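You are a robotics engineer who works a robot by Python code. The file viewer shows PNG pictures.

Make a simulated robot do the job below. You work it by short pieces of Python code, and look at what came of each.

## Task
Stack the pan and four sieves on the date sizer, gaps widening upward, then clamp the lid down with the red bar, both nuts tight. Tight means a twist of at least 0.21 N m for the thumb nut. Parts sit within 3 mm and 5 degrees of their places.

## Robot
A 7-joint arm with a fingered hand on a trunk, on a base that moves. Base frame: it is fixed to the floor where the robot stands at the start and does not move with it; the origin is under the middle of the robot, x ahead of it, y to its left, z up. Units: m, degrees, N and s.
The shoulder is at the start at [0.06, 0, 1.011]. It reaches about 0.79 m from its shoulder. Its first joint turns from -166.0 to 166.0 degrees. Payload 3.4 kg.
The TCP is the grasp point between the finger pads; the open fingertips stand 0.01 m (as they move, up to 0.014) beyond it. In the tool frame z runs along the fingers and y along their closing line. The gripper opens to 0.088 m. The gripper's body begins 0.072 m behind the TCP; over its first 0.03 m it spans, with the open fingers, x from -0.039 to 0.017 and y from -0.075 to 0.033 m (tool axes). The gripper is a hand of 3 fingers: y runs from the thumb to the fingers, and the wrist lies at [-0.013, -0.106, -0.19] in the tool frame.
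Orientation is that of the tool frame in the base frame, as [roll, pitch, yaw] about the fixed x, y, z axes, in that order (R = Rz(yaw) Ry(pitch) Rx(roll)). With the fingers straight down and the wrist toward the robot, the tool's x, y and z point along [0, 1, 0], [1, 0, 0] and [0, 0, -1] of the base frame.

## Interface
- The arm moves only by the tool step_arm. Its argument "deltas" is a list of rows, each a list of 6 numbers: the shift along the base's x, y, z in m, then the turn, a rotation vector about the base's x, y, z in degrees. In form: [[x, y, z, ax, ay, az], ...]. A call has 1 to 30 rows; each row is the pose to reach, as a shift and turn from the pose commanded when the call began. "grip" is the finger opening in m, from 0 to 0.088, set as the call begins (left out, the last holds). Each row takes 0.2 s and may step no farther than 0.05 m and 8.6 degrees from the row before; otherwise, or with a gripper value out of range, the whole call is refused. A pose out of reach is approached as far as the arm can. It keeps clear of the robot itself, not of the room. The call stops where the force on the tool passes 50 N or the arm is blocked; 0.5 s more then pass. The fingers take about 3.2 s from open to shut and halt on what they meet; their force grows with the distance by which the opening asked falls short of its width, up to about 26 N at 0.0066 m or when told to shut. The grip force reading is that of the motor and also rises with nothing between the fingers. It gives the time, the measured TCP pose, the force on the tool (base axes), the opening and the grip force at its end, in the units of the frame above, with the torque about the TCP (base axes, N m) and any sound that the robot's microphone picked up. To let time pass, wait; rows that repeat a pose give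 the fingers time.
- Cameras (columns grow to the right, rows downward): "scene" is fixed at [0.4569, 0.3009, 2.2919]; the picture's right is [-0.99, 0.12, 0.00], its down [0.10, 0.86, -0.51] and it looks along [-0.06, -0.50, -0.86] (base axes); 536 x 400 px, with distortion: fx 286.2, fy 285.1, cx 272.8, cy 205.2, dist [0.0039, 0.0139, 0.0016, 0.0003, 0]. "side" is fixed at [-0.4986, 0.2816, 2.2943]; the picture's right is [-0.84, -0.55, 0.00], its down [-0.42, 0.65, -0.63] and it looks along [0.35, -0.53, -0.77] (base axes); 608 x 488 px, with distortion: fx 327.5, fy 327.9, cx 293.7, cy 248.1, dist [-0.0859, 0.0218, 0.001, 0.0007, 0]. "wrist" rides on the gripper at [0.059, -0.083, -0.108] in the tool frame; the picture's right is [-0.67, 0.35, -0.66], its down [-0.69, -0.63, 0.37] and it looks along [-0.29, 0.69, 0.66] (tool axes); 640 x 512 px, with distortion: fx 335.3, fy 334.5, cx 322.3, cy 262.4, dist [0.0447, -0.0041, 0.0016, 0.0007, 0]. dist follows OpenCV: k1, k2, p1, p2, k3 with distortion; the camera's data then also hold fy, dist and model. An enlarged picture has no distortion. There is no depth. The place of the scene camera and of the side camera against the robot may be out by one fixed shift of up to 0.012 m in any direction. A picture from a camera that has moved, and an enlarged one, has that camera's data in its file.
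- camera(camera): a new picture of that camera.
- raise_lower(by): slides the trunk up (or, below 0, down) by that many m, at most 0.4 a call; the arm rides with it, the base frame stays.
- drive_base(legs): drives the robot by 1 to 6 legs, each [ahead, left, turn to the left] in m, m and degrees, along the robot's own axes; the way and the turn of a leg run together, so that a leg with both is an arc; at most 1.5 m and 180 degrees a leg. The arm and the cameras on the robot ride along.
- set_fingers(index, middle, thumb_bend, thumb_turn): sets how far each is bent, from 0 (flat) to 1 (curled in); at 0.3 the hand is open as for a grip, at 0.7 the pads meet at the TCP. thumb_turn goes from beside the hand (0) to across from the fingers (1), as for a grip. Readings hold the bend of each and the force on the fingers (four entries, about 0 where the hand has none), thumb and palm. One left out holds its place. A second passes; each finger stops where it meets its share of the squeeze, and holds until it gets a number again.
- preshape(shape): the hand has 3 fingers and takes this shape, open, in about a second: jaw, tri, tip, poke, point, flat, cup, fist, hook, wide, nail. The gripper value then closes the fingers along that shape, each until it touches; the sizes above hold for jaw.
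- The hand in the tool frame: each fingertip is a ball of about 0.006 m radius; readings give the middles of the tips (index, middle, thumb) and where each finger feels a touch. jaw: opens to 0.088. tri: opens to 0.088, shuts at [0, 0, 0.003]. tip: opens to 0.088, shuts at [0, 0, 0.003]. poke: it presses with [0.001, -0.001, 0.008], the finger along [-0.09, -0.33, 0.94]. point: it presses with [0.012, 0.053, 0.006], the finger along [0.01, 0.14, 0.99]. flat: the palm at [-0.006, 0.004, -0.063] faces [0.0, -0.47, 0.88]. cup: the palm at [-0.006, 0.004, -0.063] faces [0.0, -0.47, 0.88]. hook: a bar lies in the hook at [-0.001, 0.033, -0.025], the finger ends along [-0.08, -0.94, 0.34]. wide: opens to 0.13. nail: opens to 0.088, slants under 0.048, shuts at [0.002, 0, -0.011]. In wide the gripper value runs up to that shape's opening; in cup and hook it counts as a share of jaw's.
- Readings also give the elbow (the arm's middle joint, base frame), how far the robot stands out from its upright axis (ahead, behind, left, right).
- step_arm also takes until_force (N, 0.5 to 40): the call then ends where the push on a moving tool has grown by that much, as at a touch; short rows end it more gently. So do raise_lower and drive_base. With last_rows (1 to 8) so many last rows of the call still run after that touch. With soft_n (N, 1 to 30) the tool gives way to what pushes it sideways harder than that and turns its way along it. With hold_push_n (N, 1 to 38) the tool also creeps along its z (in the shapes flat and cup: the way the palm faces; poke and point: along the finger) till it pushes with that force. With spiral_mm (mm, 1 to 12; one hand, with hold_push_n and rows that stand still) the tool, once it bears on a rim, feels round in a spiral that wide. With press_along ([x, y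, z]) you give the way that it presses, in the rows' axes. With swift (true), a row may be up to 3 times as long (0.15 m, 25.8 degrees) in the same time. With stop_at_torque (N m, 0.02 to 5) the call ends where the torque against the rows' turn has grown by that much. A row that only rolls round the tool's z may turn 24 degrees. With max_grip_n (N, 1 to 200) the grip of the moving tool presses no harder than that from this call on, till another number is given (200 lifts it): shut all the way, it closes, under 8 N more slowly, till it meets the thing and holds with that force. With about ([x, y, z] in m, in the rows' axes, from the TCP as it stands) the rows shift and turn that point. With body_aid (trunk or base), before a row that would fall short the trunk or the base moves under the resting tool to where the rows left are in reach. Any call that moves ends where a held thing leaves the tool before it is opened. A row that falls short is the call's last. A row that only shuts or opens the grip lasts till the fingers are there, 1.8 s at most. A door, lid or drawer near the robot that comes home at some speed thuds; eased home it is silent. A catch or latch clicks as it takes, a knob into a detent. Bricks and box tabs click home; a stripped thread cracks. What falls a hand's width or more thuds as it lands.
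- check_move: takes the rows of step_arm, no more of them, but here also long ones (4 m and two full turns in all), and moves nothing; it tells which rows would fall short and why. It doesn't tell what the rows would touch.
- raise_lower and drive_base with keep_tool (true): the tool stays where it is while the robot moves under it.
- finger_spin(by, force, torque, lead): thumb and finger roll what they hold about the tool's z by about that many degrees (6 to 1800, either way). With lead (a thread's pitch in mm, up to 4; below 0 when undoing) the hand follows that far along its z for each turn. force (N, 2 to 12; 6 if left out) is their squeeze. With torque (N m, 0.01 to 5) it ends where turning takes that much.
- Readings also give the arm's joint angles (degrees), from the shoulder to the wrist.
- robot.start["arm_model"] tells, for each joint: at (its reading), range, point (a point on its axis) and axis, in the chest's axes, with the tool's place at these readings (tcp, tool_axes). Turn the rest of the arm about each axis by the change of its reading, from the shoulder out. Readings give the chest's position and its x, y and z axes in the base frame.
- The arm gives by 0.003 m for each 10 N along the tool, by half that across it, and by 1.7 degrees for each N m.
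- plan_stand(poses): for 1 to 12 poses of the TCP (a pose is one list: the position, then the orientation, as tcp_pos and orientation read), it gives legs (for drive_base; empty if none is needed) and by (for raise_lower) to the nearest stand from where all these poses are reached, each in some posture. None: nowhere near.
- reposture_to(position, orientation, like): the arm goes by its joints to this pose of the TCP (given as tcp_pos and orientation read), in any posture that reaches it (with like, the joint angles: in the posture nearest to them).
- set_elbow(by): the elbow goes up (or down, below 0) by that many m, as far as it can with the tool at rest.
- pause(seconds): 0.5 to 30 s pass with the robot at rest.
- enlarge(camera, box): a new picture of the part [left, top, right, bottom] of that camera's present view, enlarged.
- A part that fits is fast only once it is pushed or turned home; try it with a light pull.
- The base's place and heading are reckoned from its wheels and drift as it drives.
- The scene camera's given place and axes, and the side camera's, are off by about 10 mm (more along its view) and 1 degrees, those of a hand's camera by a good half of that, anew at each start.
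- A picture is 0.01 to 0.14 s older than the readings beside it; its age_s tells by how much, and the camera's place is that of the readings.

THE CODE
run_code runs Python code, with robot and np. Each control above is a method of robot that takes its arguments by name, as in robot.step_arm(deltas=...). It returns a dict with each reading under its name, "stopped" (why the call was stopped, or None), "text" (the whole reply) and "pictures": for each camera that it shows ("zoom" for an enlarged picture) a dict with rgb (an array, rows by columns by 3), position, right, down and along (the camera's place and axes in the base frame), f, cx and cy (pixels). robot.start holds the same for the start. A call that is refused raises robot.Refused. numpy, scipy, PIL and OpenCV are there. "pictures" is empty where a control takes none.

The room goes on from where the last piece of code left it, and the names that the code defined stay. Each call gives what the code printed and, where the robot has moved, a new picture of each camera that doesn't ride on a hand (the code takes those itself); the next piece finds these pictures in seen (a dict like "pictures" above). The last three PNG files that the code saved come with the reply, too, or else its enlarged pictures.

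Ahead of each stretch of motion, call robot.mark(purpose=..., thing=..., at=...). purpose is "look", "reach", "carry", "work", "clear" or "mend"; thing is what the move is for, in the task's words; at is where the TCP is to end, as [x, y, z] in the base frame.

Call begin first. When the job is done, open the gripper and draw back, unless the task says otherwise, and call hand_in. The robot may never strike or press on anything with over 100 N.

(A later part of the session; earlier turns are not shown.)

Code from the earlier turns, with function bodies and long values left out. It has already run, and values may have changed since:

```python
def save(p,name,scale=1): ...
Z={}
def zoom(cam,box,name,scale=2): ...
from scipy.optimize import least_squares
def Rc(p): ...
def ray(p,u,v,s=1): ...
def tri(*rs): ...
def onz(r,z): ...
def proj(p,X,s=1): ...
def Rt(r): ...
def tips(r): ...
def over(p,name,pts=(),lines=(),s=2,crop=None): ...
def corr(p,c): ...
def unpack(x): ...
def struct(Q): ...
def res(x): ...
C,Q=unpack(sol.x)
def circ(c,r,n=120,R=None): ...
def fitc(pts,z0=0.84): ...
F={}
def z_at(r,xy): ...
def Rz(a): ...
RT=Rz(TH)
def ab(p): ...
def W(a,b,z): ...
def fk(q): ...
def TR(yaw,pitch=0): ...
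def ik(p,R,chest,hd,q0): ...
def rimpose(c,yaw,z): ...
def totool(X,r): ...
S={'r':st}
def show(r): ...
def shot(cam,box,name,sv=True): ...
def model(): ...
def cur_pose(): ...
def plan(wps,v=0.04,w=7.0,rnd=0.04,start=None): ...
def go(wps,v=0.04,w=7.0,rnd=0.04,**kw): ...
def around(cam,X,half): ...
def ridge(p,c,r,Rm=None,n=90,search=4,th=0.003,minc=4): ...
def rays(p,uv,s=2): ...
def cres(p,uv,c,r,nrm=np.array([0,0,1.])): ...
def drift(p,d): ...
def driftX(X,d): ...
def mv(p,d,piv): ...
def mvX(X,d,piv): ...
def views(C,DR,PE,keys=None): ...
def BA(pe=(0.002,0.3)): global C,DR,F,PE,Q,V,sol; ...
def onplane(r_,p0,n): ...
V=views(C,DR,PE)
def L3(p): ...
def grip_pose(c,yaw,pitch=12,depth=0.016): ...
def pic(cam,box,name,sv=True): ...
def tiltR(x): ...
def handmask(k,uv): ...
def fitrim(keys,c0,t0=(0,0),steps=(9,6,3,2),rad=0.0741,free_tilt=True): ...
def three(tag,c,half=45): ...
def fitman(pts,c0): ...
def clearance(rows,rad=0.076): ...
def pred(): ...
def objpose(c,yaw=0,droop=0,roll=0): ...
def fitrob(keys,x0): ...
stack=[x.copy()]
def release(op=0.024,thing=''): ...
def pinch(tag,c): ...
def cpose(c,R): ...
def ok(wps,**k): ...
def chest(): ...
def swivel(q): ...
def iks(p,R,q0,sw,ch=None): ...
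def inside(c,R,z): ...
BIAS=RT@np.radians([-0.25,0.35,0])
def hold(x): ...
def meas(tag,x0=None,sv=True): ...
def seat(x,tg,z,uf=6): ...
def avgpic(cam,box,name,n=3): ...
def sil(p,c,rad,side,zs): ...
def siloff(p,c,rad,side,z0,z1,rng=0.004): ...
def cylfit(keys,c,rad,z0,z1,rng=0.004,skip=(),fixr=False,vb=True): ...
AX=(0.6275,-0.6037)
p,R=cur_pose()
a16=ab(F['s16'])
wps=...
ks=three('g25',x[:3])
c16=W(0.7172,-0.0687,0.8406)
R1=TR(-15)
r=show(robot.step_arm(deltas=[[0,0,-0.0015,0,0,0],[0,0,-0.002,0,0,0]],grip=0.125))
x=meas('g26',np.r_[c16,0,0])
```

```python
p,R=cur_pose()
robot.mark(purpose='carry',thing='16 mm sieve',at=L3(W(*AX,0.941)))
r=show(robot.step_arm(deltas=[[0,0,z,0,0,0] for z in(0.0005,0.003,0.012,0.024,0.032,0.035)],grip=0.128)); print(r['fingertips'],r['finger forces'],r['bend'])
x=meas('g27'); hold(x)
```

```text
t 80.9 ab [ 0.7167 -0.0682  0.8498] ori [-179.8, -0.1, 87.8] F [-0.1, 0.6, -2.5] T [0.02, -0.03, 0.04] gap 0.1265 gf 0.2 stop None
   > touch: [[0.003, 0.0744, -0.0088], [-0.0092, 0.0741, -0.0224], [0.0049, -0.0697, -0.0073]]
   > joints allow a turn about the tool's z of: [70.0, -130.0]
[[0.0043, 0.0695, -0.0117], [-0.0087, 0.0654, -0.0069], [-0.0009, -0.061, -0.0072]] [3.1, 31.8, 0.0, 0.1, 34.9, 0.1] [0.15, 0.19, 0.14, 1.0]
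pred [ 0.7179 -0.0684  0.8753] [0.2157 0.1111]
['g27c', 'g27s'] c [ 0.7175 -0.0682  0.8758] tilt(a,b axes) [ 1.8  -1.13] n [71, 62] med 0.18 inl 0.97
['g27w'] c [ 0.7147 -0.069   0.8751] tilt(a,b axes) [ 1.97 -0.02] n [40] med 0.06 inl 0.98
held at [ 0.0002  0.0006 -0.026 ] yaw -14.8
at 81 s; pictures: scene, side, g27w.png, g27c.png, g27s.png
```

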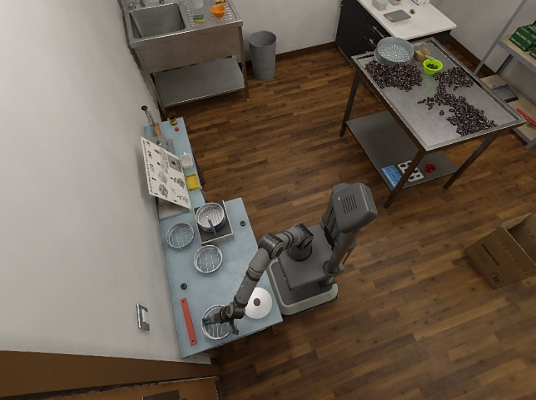

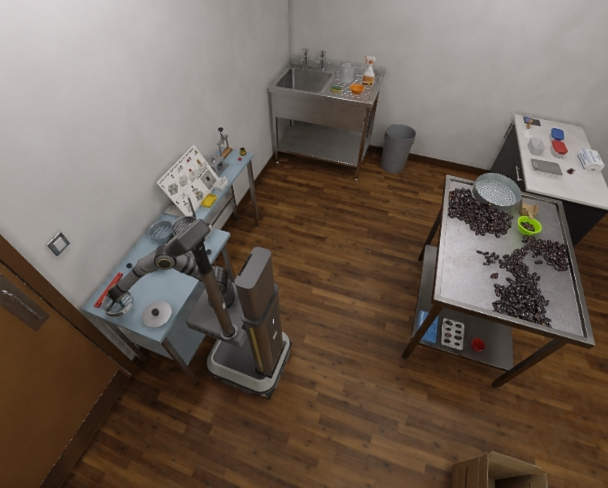

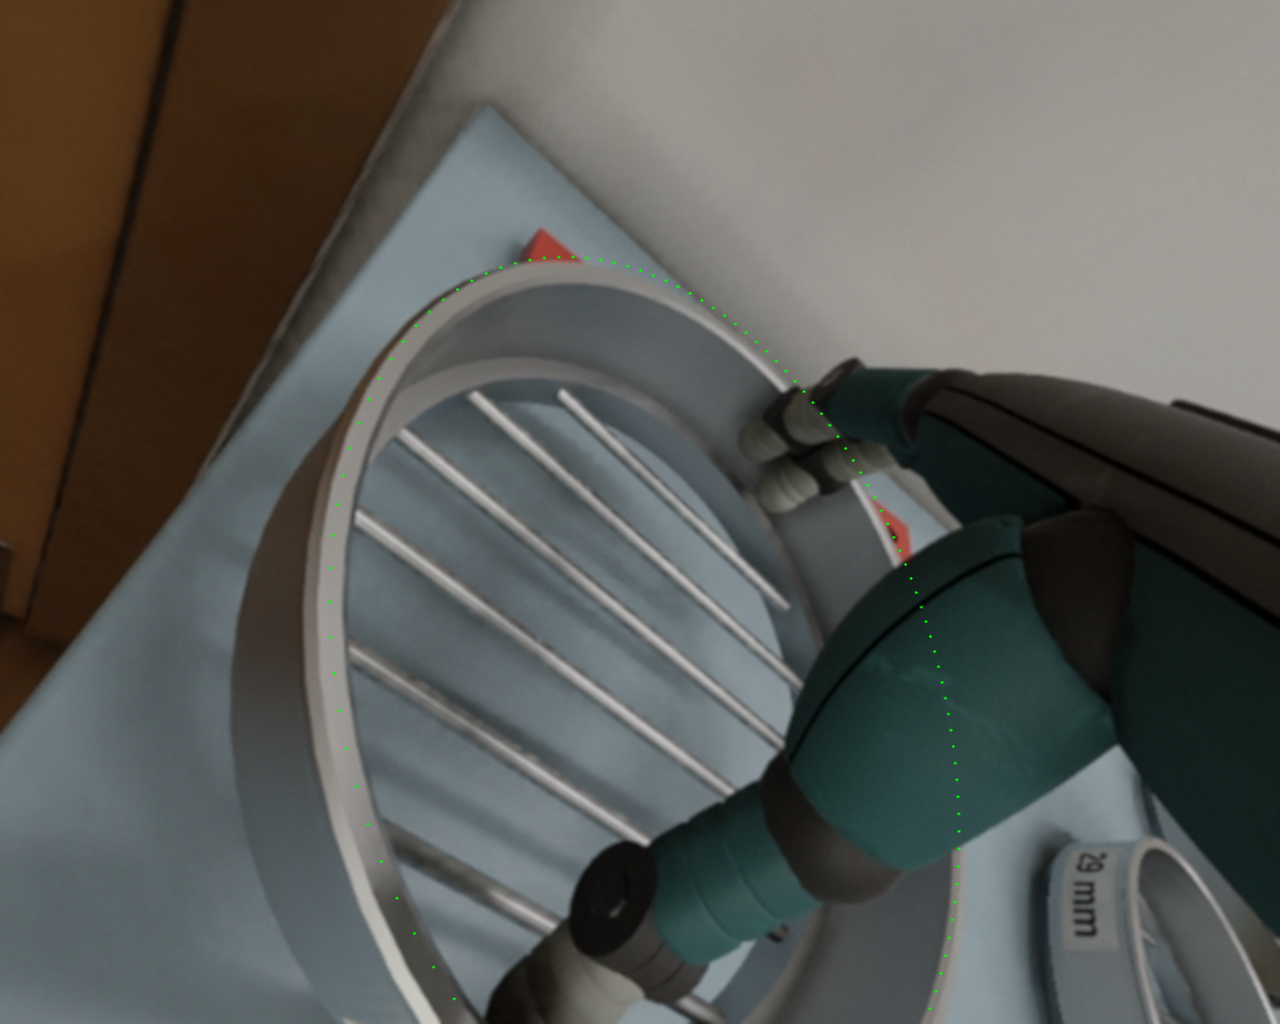

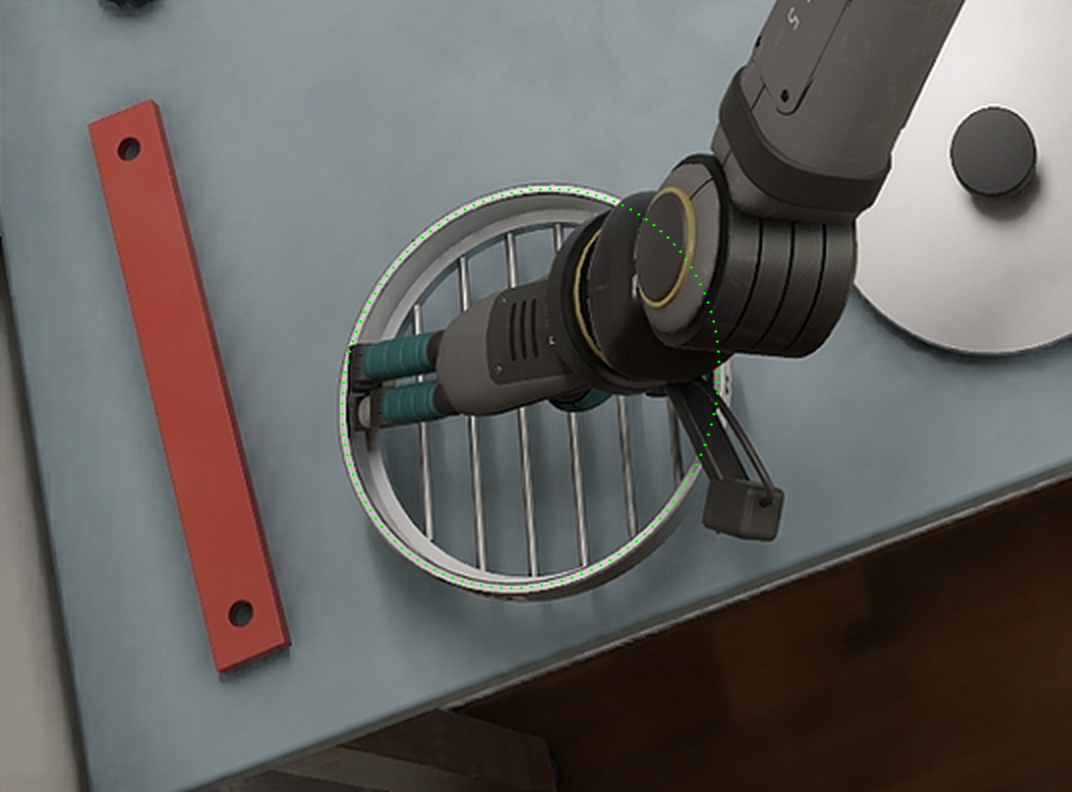

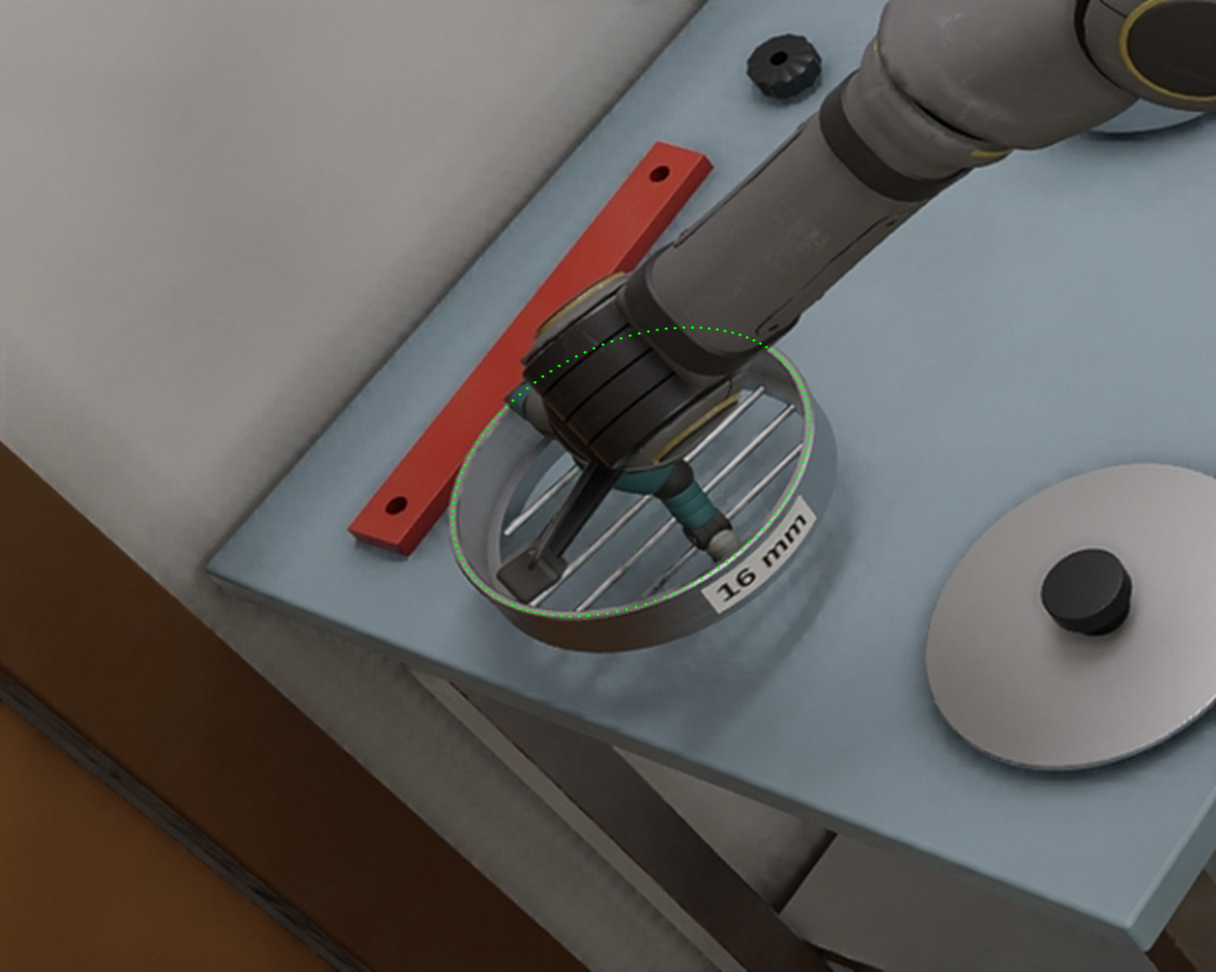

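```python
wps=[objpose(W(0.66,-0.16,0.97),-10),objpose(W(0.512,-0.44,0.995),-5),objpose(W(0.512,-0.56,0.995),-5),objpose(W(0.55,AX[1],0.995),-5)]
print(clearance(plan(wps,v=0.036,w=6,rnd=[0.08,0.06,0.04])))
r=go(wps,v=0.036,w=6,rnd=[0.08,0.06,0.04]); print(r['fingertips'],r['finger forces'],r['joint angles'])
def fitz(k,x0,z,steps=(7,4,3,2),level=False,rad=0.0741):
    x=np.r_[x0[:2],z,BIAS[:2] if level else x0[3:5]]
    for sr in steps:
        U=ridge(V[k],x[:3],rad,tiltR(x),search=sr)
        f=lambda x:np.r_[cres(V[k],U,x[:3],rad,tiltR(x)[:,2])]
        g=(lambda y:np.r_[y[:2],z,BIAS[:2]]) if level else (lambda y:np.r_[y[:2],z,y[2:]])
        y=x[:2] if level else x[[0,1,3,4]]
        s=least_squares(lambda y:f(g(y)),y,x_scale=0.01,loss='soft_l1',f_scale=0.0005); s=least_squares(lambda y:f(g(y)),s.x,x_scale=0.01,loss='cauchy',f_scale=0.0004); x=g(s.x)
    print(k,'z fixed',ab(x),'tilt',np.degrees(ab(np.r_[x[3:],0]))[:2].round(2),len(U),round(np.mean(abs(s.fun)<0.0007),2)); return x
def meas2(tag,x0=None):
    x0=pred() if x0 is None else x0; print('pred',ab(x0),np.degrees(ab(np.r_[x0[3:],0]))[:2])
    ks=three(tag,x0[:3]); xw=fitrim(ks[:1],x0,x0[3:],steps=(12,8,5,4)); S['xw']=xw; x=fitz(ks[1],x0,(x0[2]+xw[2])/2)
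    for k in ks: over(V[k],k,[],[circ(x[:3],0.0741,R=tiltR(x))]+S.get('ref',[]))
    return x
S['ref']=[circ(stack[-1][:3],0.0741)]
x=meas2('g28')
```

```text
[0.0314 0.0415]
t 85.6 ab [ 0.5472 -0.6041  0.9713] ori [-178.8, 2.3, 97.5] F [0.4, -0.5, -2.5] T [0.0, 0.0, 0.01] gap 0.1249 gf 0.1 stop None
   > touch: [[0.0082, 0.0754, -0.0077], [-0.0091, 0.0756, -0.0234], [-0.0065, -0.0691, -0.0058]]
   > joints allow a turn about the tool's z of: [30.0, -100.0]
[[0.0043, 0.0695, -0.0117], [-0.0093, 0.0682, -0.0078], [-0.0101, -0.0618, -0.0066]] [6.8, 28.9, 0.1, 0.0, 35.1, 0.1] [-67.5, -22.0, -111.8, 104.3, 4.7, 39.6, -49.3]
pred [ 0.5485 -0.603   0.9973] [-0.2831  0.44  ]
['g28w'] c [ 0.5487 -0.6016  0.9968] tilt(a,b axes) [-4.72  1.9 ] n [24] med 0.19 inl 0.81
g28c z fixed [ 0.551  -0.6083  0.9971] tilt [-2.05  0.86] 76 0.88
at 86 s; pictures: scene, side, g28w.png, g28c.png, g28s.png
```

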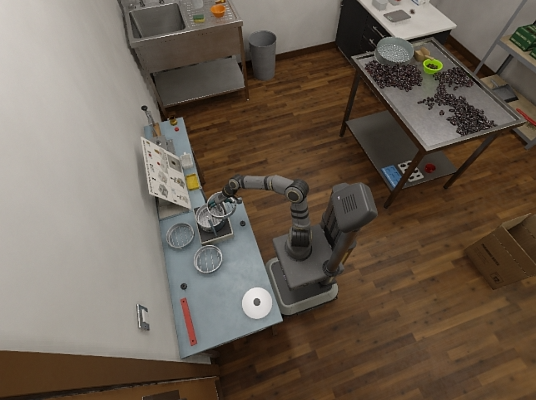

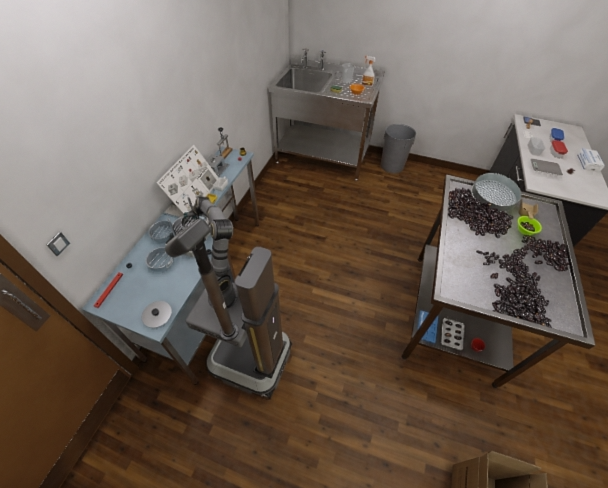

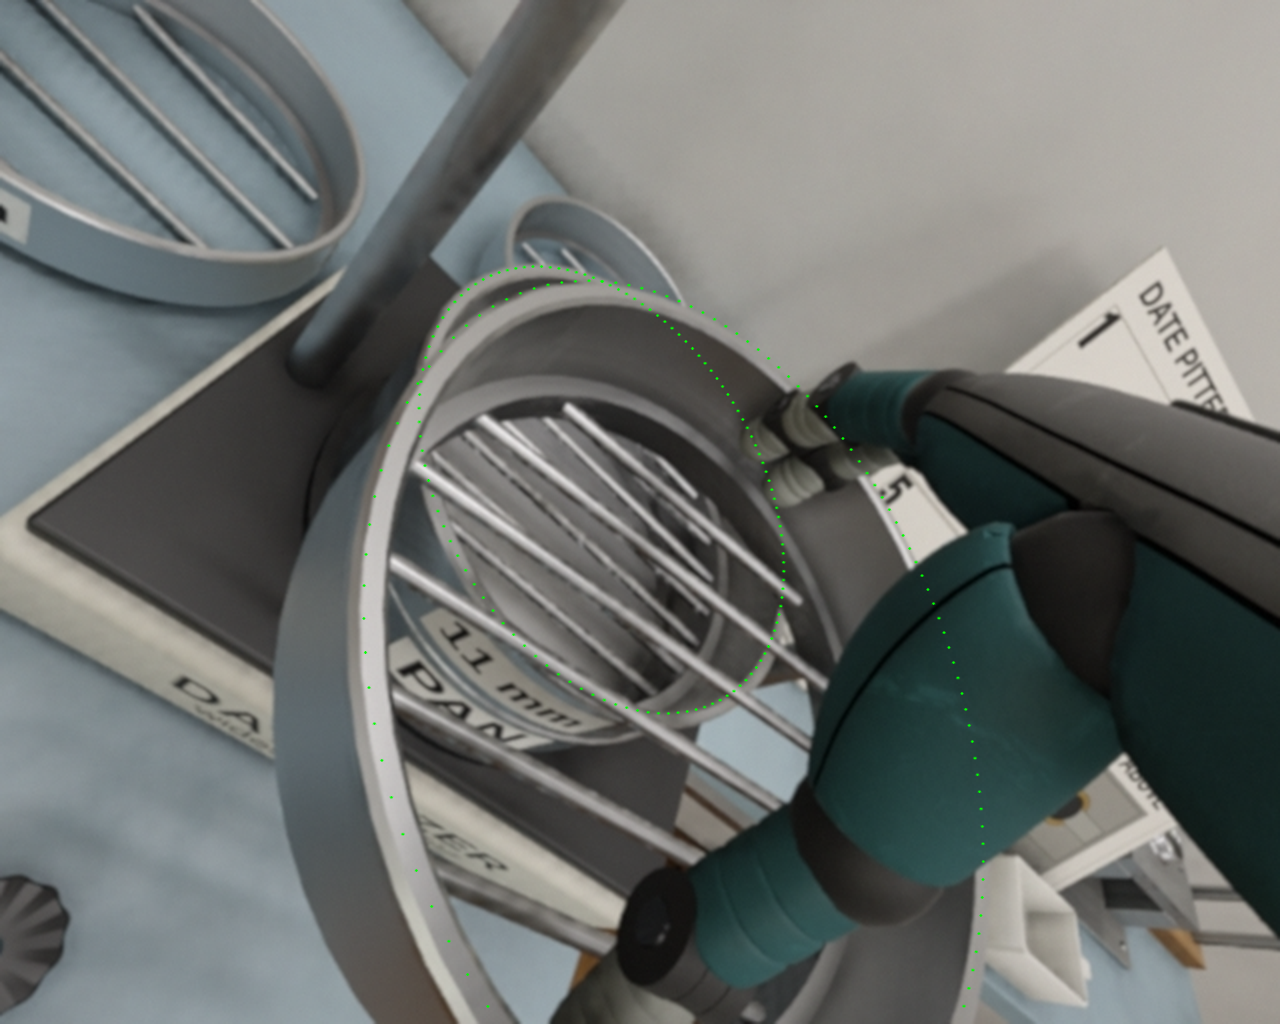

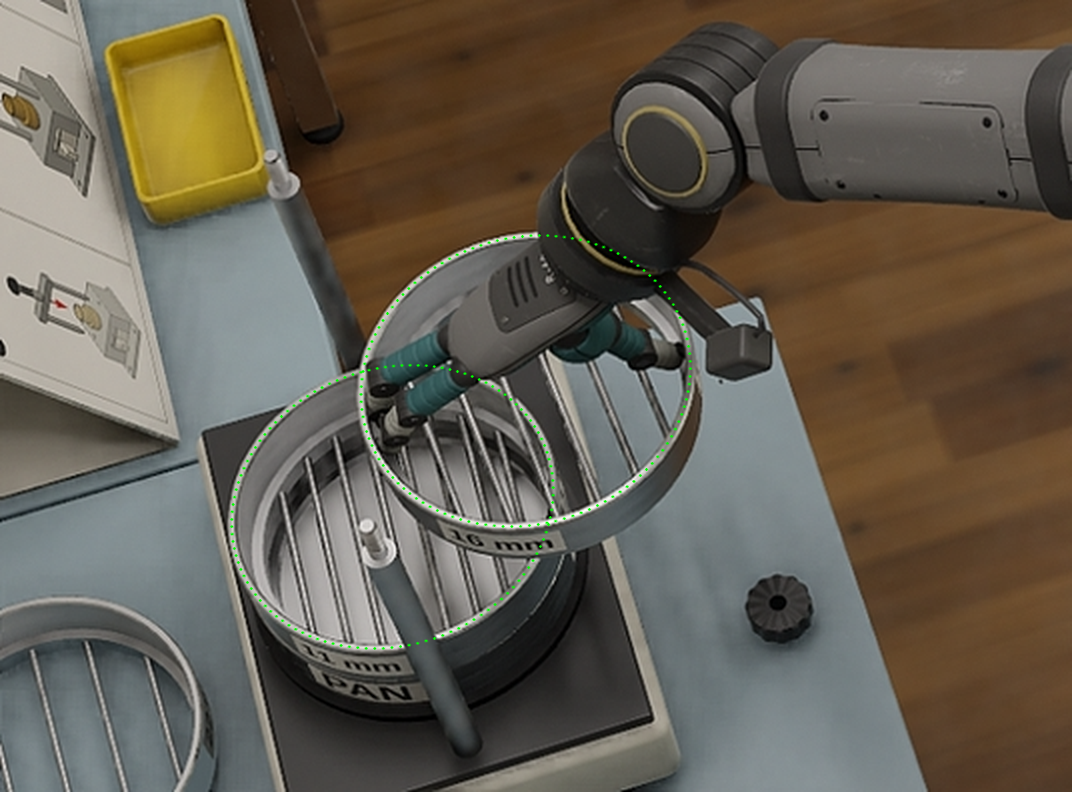

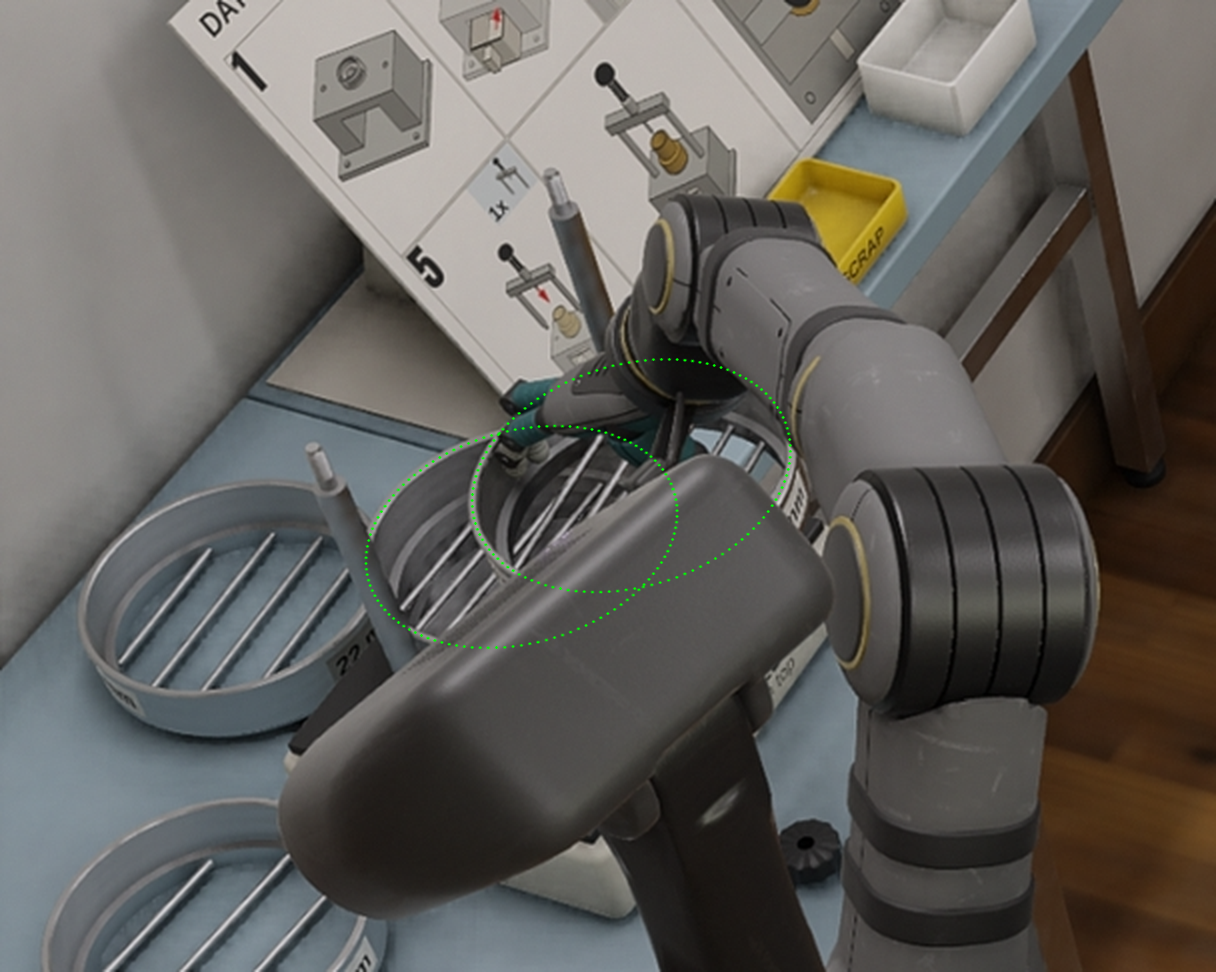

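```python
def meas3(tag,x0=None):
    x0=pred() if x0 is None else x0; print('pred',ab(x0),np.degrees(ab(np.r_[x0[3:],0]))[:2])
    ks=three(tag,x0[:3]); xz=fitz(ks[1],x0,x0[2]); xw=fitrim(ks[:1],xz,xz[3:],steps=(10,8,5,4)); S['xw']=xw
    xf=fitrim(ks[1:],xz,xz[3:],steps=(3,2,2)); x=fitz(ks[1],xz,np.median([x0[2],xw[2]-0.001,xf[2]]),steps=(3,2))
    x[3:]=np.median([x[3:],xf[3:],xw[3:]-(RT@np.radians([0.7,0.7,0]))[:2]],axis=0)
    for k in ks: over(V[k],k,[],[circ(x[:3],0.0741,R=tiltR(x))]+S.get('ref',[]))
    return x
x=meas3('g28'); hold(x); S['ref']=[]
tg=(0.6275,-0.6037)
wps=[objpose(W(0.565,tg[1],0.994),-5),objpose(W(*tg,0.990),-5),objpose(W(*tg,0.979),-5)]
r=go(wps,v=0.02,w=4,rnd=0.012); print(r['fingertips'],r['finger forces'],r['joint angles'])
x=meas3('g29'); hold(x)
```

```text
pred [ 0.5485 -0.603   0.9973] [-0.2831  0.44  ]
g28c z fixed [ 0.551  -0.6081  0.9973] tilt [-2.05  0.9 ] 77 0.88
['g28w'] c [ 0.5487 -0.61    0.9966] tilt(a,b axes) [-1.2   1.25] n [42] med 0.15 inl 0.98
['g28c', 'g28s'] c [ 0.551  -0.6086  0.9963] tilt(a,b axes) [-2.11  0.42] n [76, 38] med 0.2 inl 0.88
g28c z fixed [ 0.551  -0.6087  0.9963] tilt [-2.11  0.87] 76 0.88
held at [-0.0053  0.0037 -0.0249] yaw -5.1
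t 87.7 ab [ 0.6227 -0.5995  0.9538] ori [-179.2, 0.5, 97.6] F [0.0, 0.3, -2.5] T [0.02, 0.02, -0.01] gap 0.126 gf 0.2 stop None
   > touch: [[0.0086, 0.0749, -0.0086], [-0.0082, 0.076, -0.0237], [-0.006, -0.0683, -0.0063]]
   > joints allow a turn about the tool's z of: [150.0, -70.0]
[[0.005, 0.07, -0.0113], [-0.0093, 0.0683, -0.0082], [-0.01, -0.0597, -0.0077]] [7.2, 31.6, 0.0, 0.0, 38.0, 0.0] [-90.9, -31.9, -123.8, 92.6, -7.1, 38.2, -35.0]
pred [ 0.6263 -0.6049  0.9787] [-0.312   0.0298]
g29c z fixed [ 0.6274 -0.6045  0.9787] tilt [-0.14  0.1 ] 73 0.81
['g29w'] c [ 0.6246 -0.6053  0.9814] tilt(a,b axes) [1.15 0.02] n [43] med 0.2 inl 1.0
['g29c', 'g29s'] c [ 0.6272 -0.6033  0.9806] tilt(a,b axes) [0.01 0.09] n [73, 47] med 0.22 inl 0.81
g29c z fixed [ 0.6272 -0.6035  0.9804] tilt [-0.01  0.12] 73 0.82
held at [-0.0038  0.0045 -0.0266] yaw -5.0
at 88 s; pictures: scene, side, g29w.png, g29c.png, g29s.png
```

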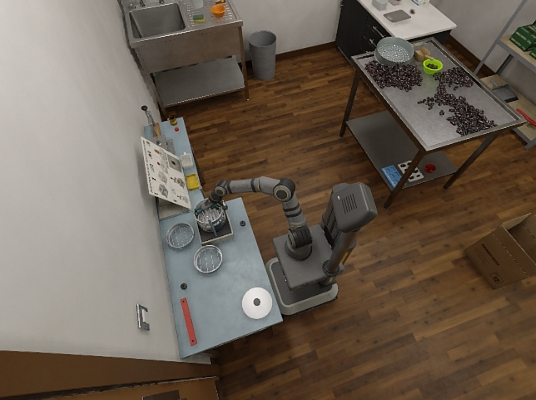

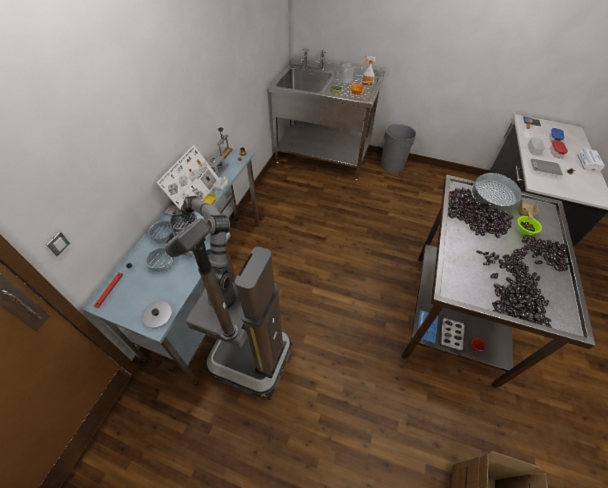

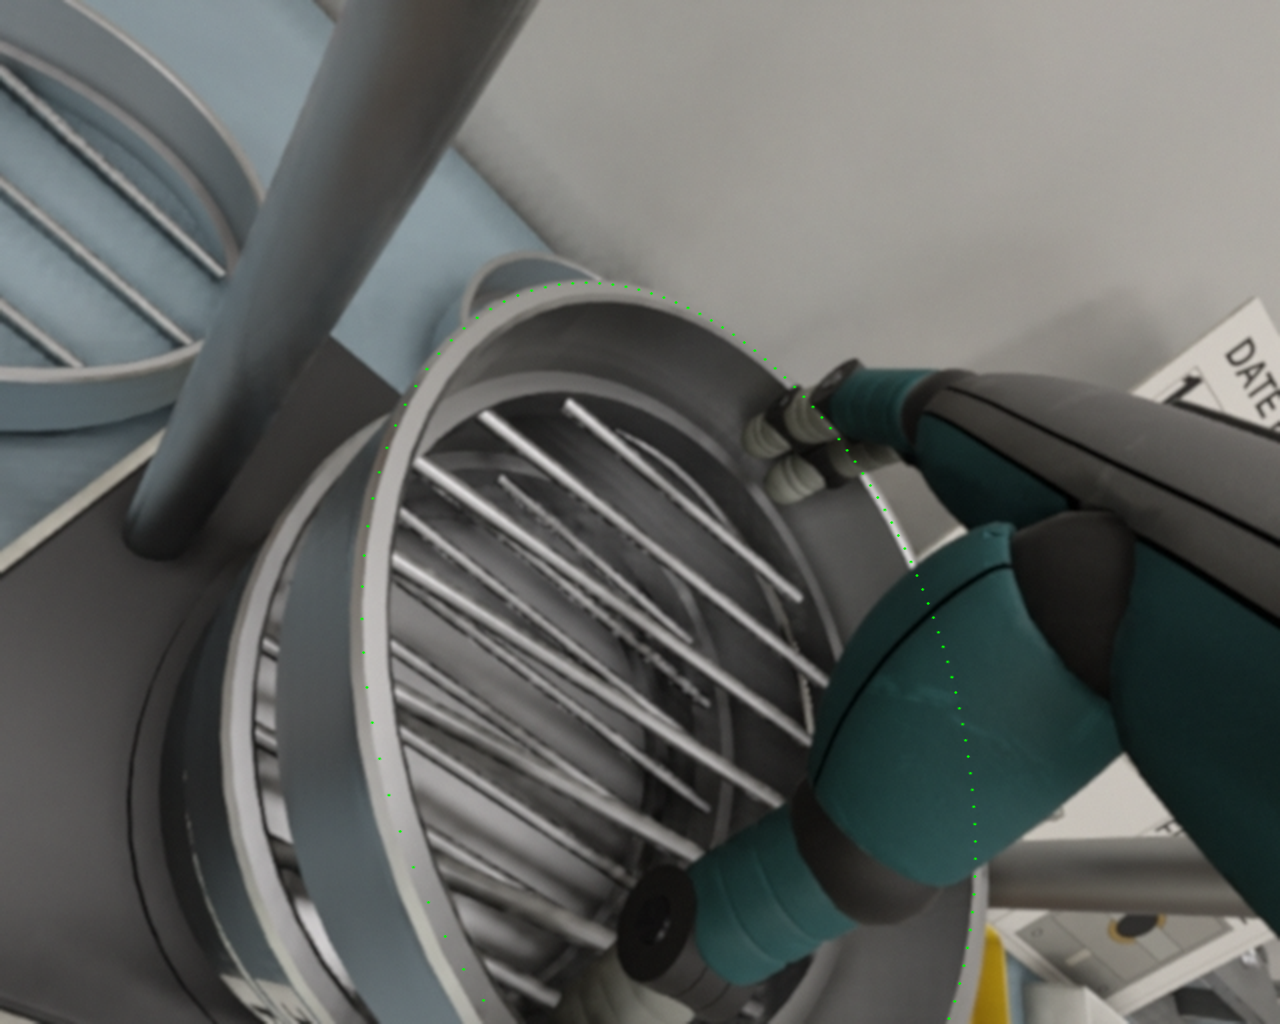

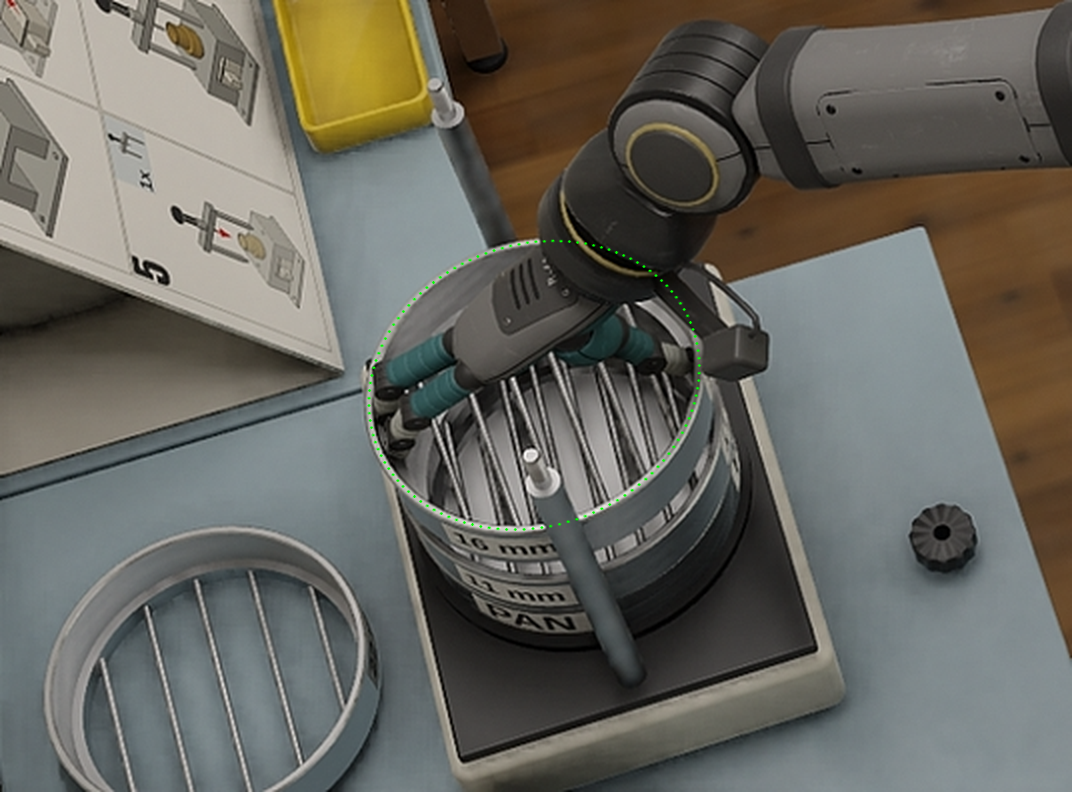

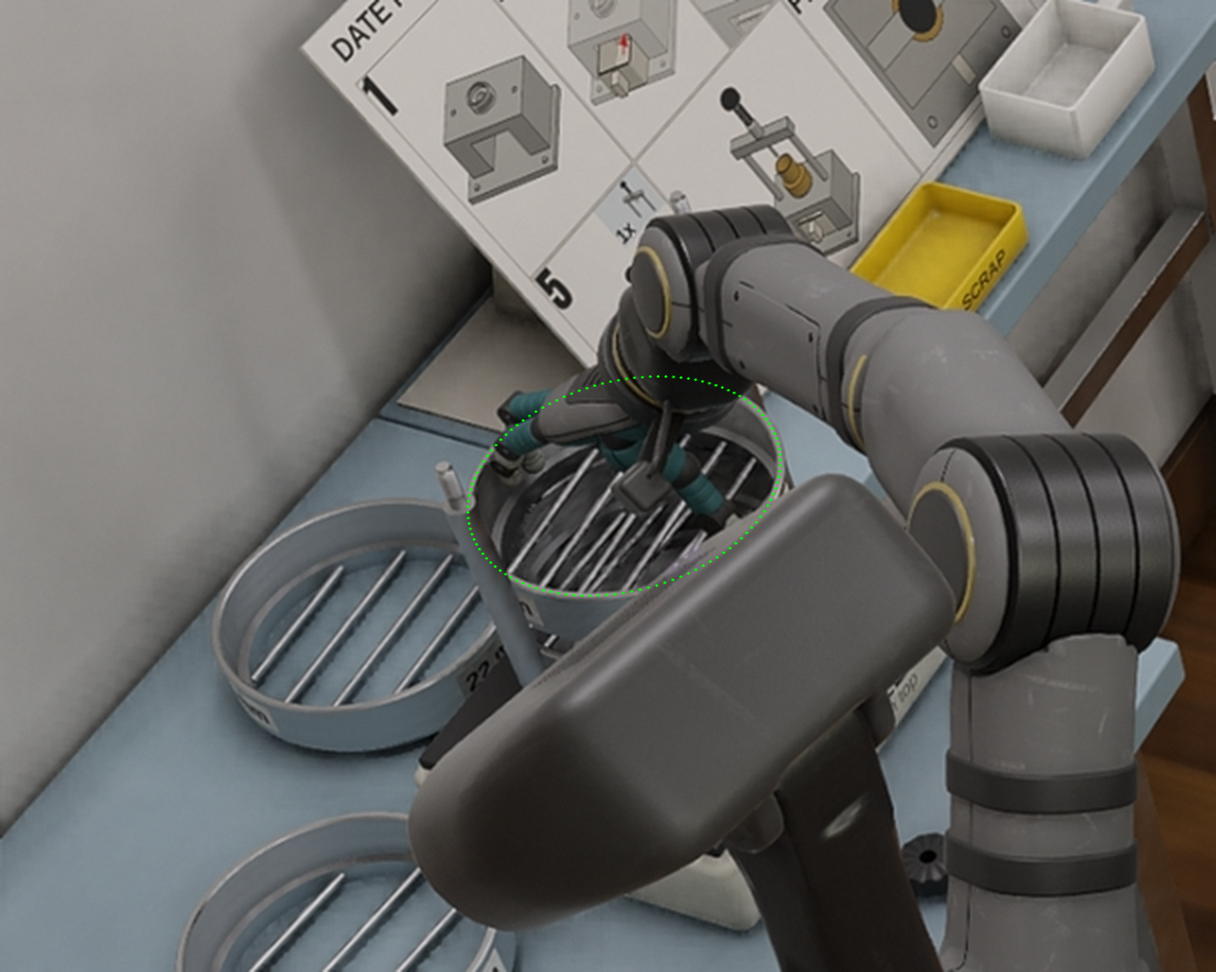

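```python
def rows_ab(l): return [list(W(*d))+[0,0,0] for d in l]
r=show(robot.step_arm(deltas=rows_ab([(0,0.0005,-0.003),(0,0.0007,-0.007),(0,0.0005,-0.0105),(0.0008,-0.0015,-0.0125),(0.0013,-0.0028,-0.0135),(0.0013,-0.0028,-0.015)]),until_force=8)); print(r['finger forces'],r['fingertips'])
x=meas3('g30')
```

```text
t 89.3 ab [ 0.625  -0.6007  0.9418] ori [-179.3, 0.6, 97.4] F [-2.0, 2.5, 3.7] T [-0.03, -0.01, -0.08] gap 0.1258 gf 0.1 stop None
   > touch: [[0.0088, 0.0757, -0.0079], [-0.0088, 0.0766, -0.0224], [-0.0073, -0.0687, -0.0062]]
   > joints allow a turn about the tool's z of: [30.0, -70.0]
[6.7, 32.0, 0.0, 0.0, 36.9, 0.0] [[0.0062, 0.069, -0.0101], [-0.0085, 0.0679, -0.009], [-0.01, -0.0597, -0.0077]]
pred [ 0.6295 -0.6046  0.9684] [-0.0969 -0.0063]
g30c z fixed [ 0.6291 -0.6042  0.9684] tilt [-0.26 -0.08] 73 0.89
['g30w'] c [ 0.6269 -0.6057  0.9667] tilt(a,b axes) [0.77 0.  ] n [40] med 0.17 inl 0.95
['g30c', 'g30s'] c [ 0.6291 -0.6043  0.968 ] tilt(a,b axes) [-0.31 -0.3 ] n [72, 38] med 0.2 inl 0.89
g30c z fixed [ 0.6291 -0.6044  0.968 ] tilt [-0.27 -0.04] 73 0.86
at 89 s; pictures: scene, side, g30w.png, g30c.png, g30s.png
```

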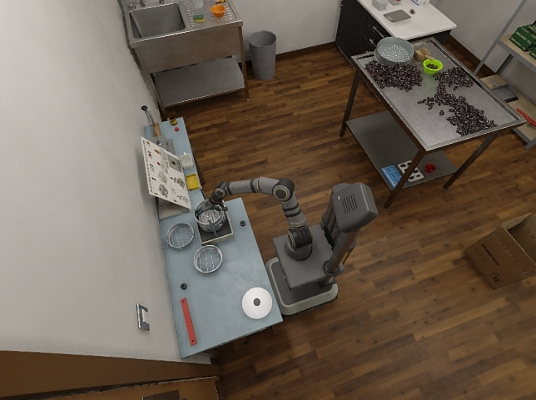

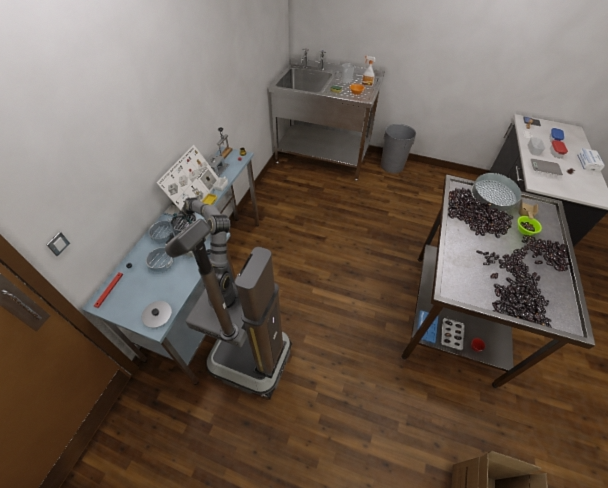

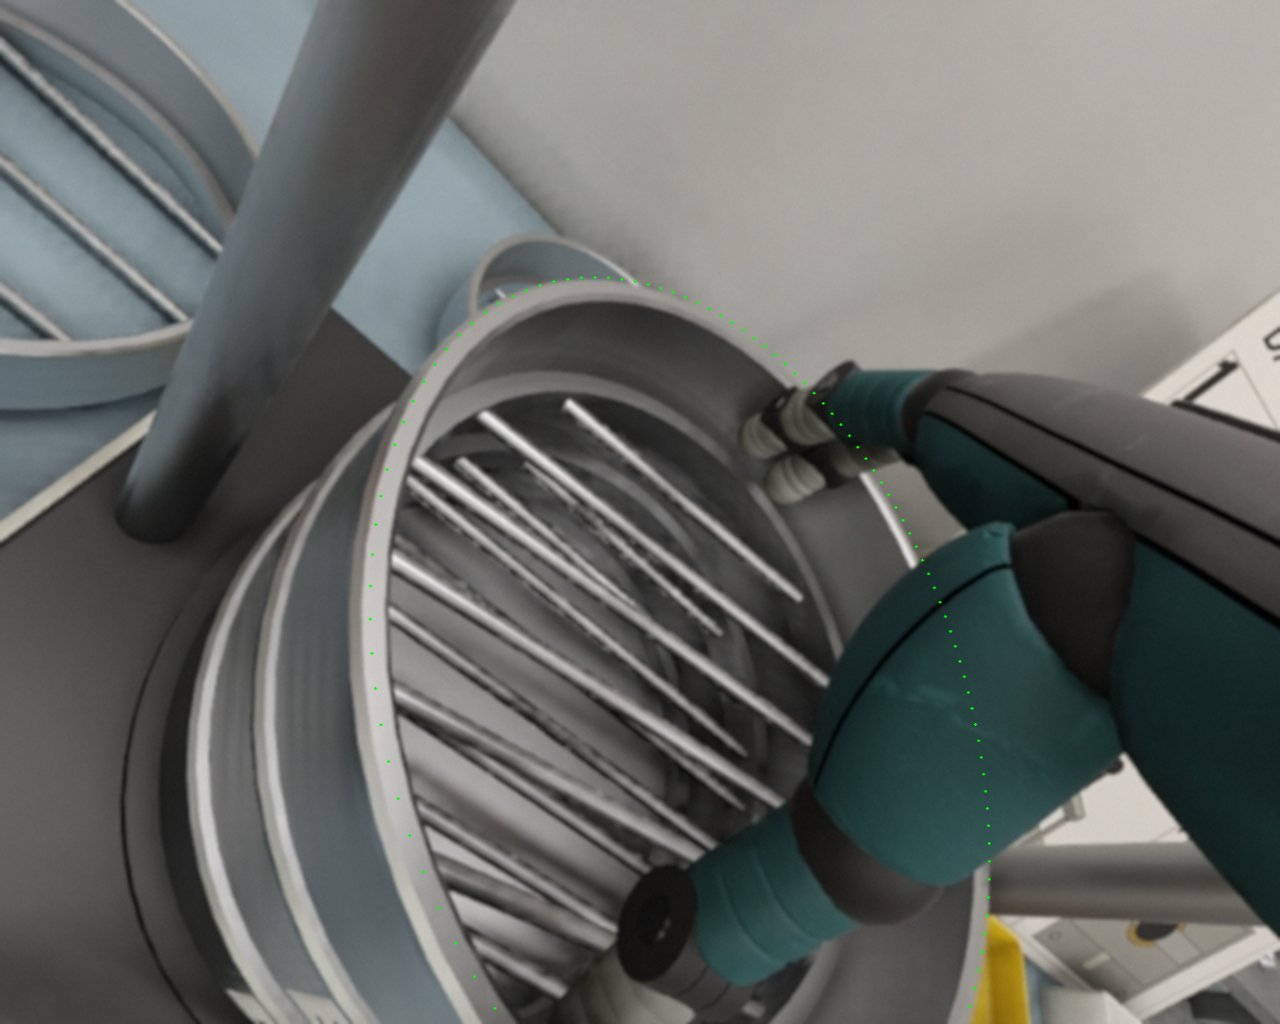

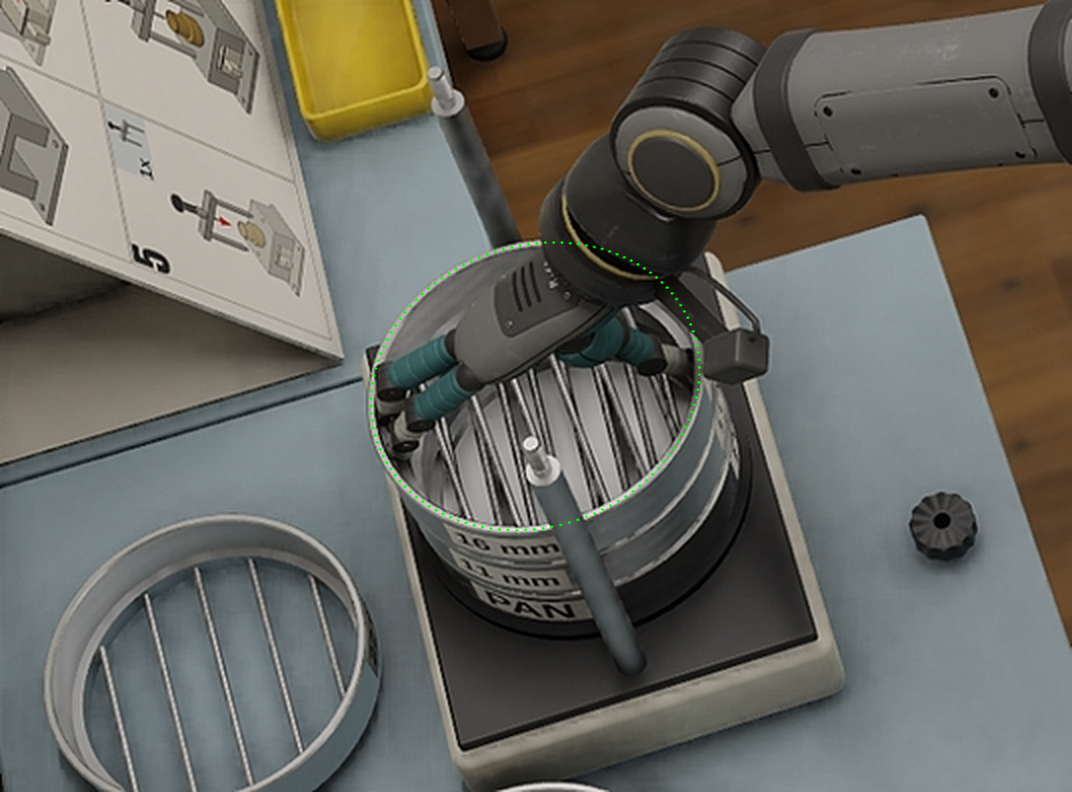

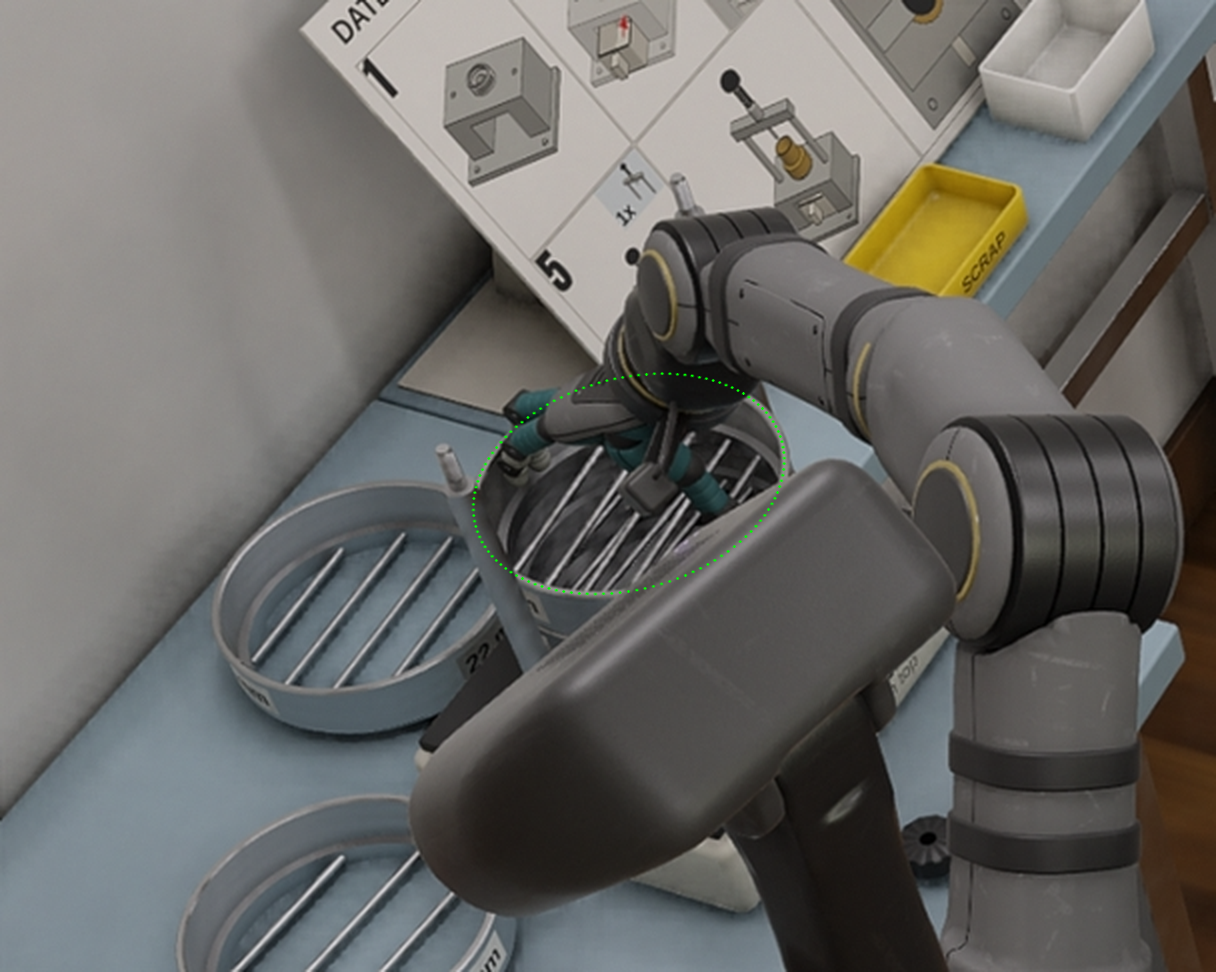

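```python
p,R=cur_pose(); robot.mark(purpose='clear',thing='16 mm sieve',at=L3(p+[0,0,0.004]))
r=show(robot.step_arm(deltas=rows_ab([(0,-0.001,0.001),(0,-0.0015,0.002),(0,-0.0015,0.003),(0,-0.0015,0.005),(0,-0.0015,0.007)]),grip=0.102)); print(r['fingertips'],r['finger forces'])
x=meas3('g31',np.r_[W(*AX,0.966),BIAS[:2]]); x=fitz('g31c',x,0.966,level=True)
```

```text
t 90.3 ab [ 0.6247 -0.6035  0.9426] ori [-179.2, 0.4, 97.6] F [-0.4, -0.1, 0.0] T [0.01, -0.04, -0.01] gap 0.1068 gf 0.2 stop stopped in row 4: the held thing left the tool; the commanded pose is now the measured one
   > joints allow a turn about the tool's z of: [30.0, -70.0]
   > stopped in row 4: the held thing left the tool; the commanded pose is now the measured one
[[0.005, 0.0507, -0.0005], [-0.0092, 0.0569, -0.0025], [0.0005, -0.0424, 0.0032]] [0.0, 0.1, 0.1, 0.0, 0.1, 0.0]
pred [ 0.6275 -0.6037  0.966 ] [-0.25  0.35]
g31c z fixed [ 0.6285 -0.6046  0.966 ] tilt [-0.47  0.16] 69 0.93
['g31w'] c [ 0.6249 -0.6065  0.9659] tilt(a,b axes) [0.64 0.2 ] n [42] med 0.08 inl 1.0
['g31c', 'g31s'] c [ 0.6284 -0.6037  0.9674] tilt(a,b axes) [-0.25 -0.12] n [69, 45] med 0.21 inl 0.91
g31c z fixed [ 0.6285 -0.6046  0.966 ] tilt [-0.47  0.15] 69 0.93
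g31c z fixed [ 0.6286 -0.6047  0.966 ] tilt [-0.25  0.35] 69 0.88
at 90 s; pictures: scene, side, g31w.png, g31c.png, g31s.png
```

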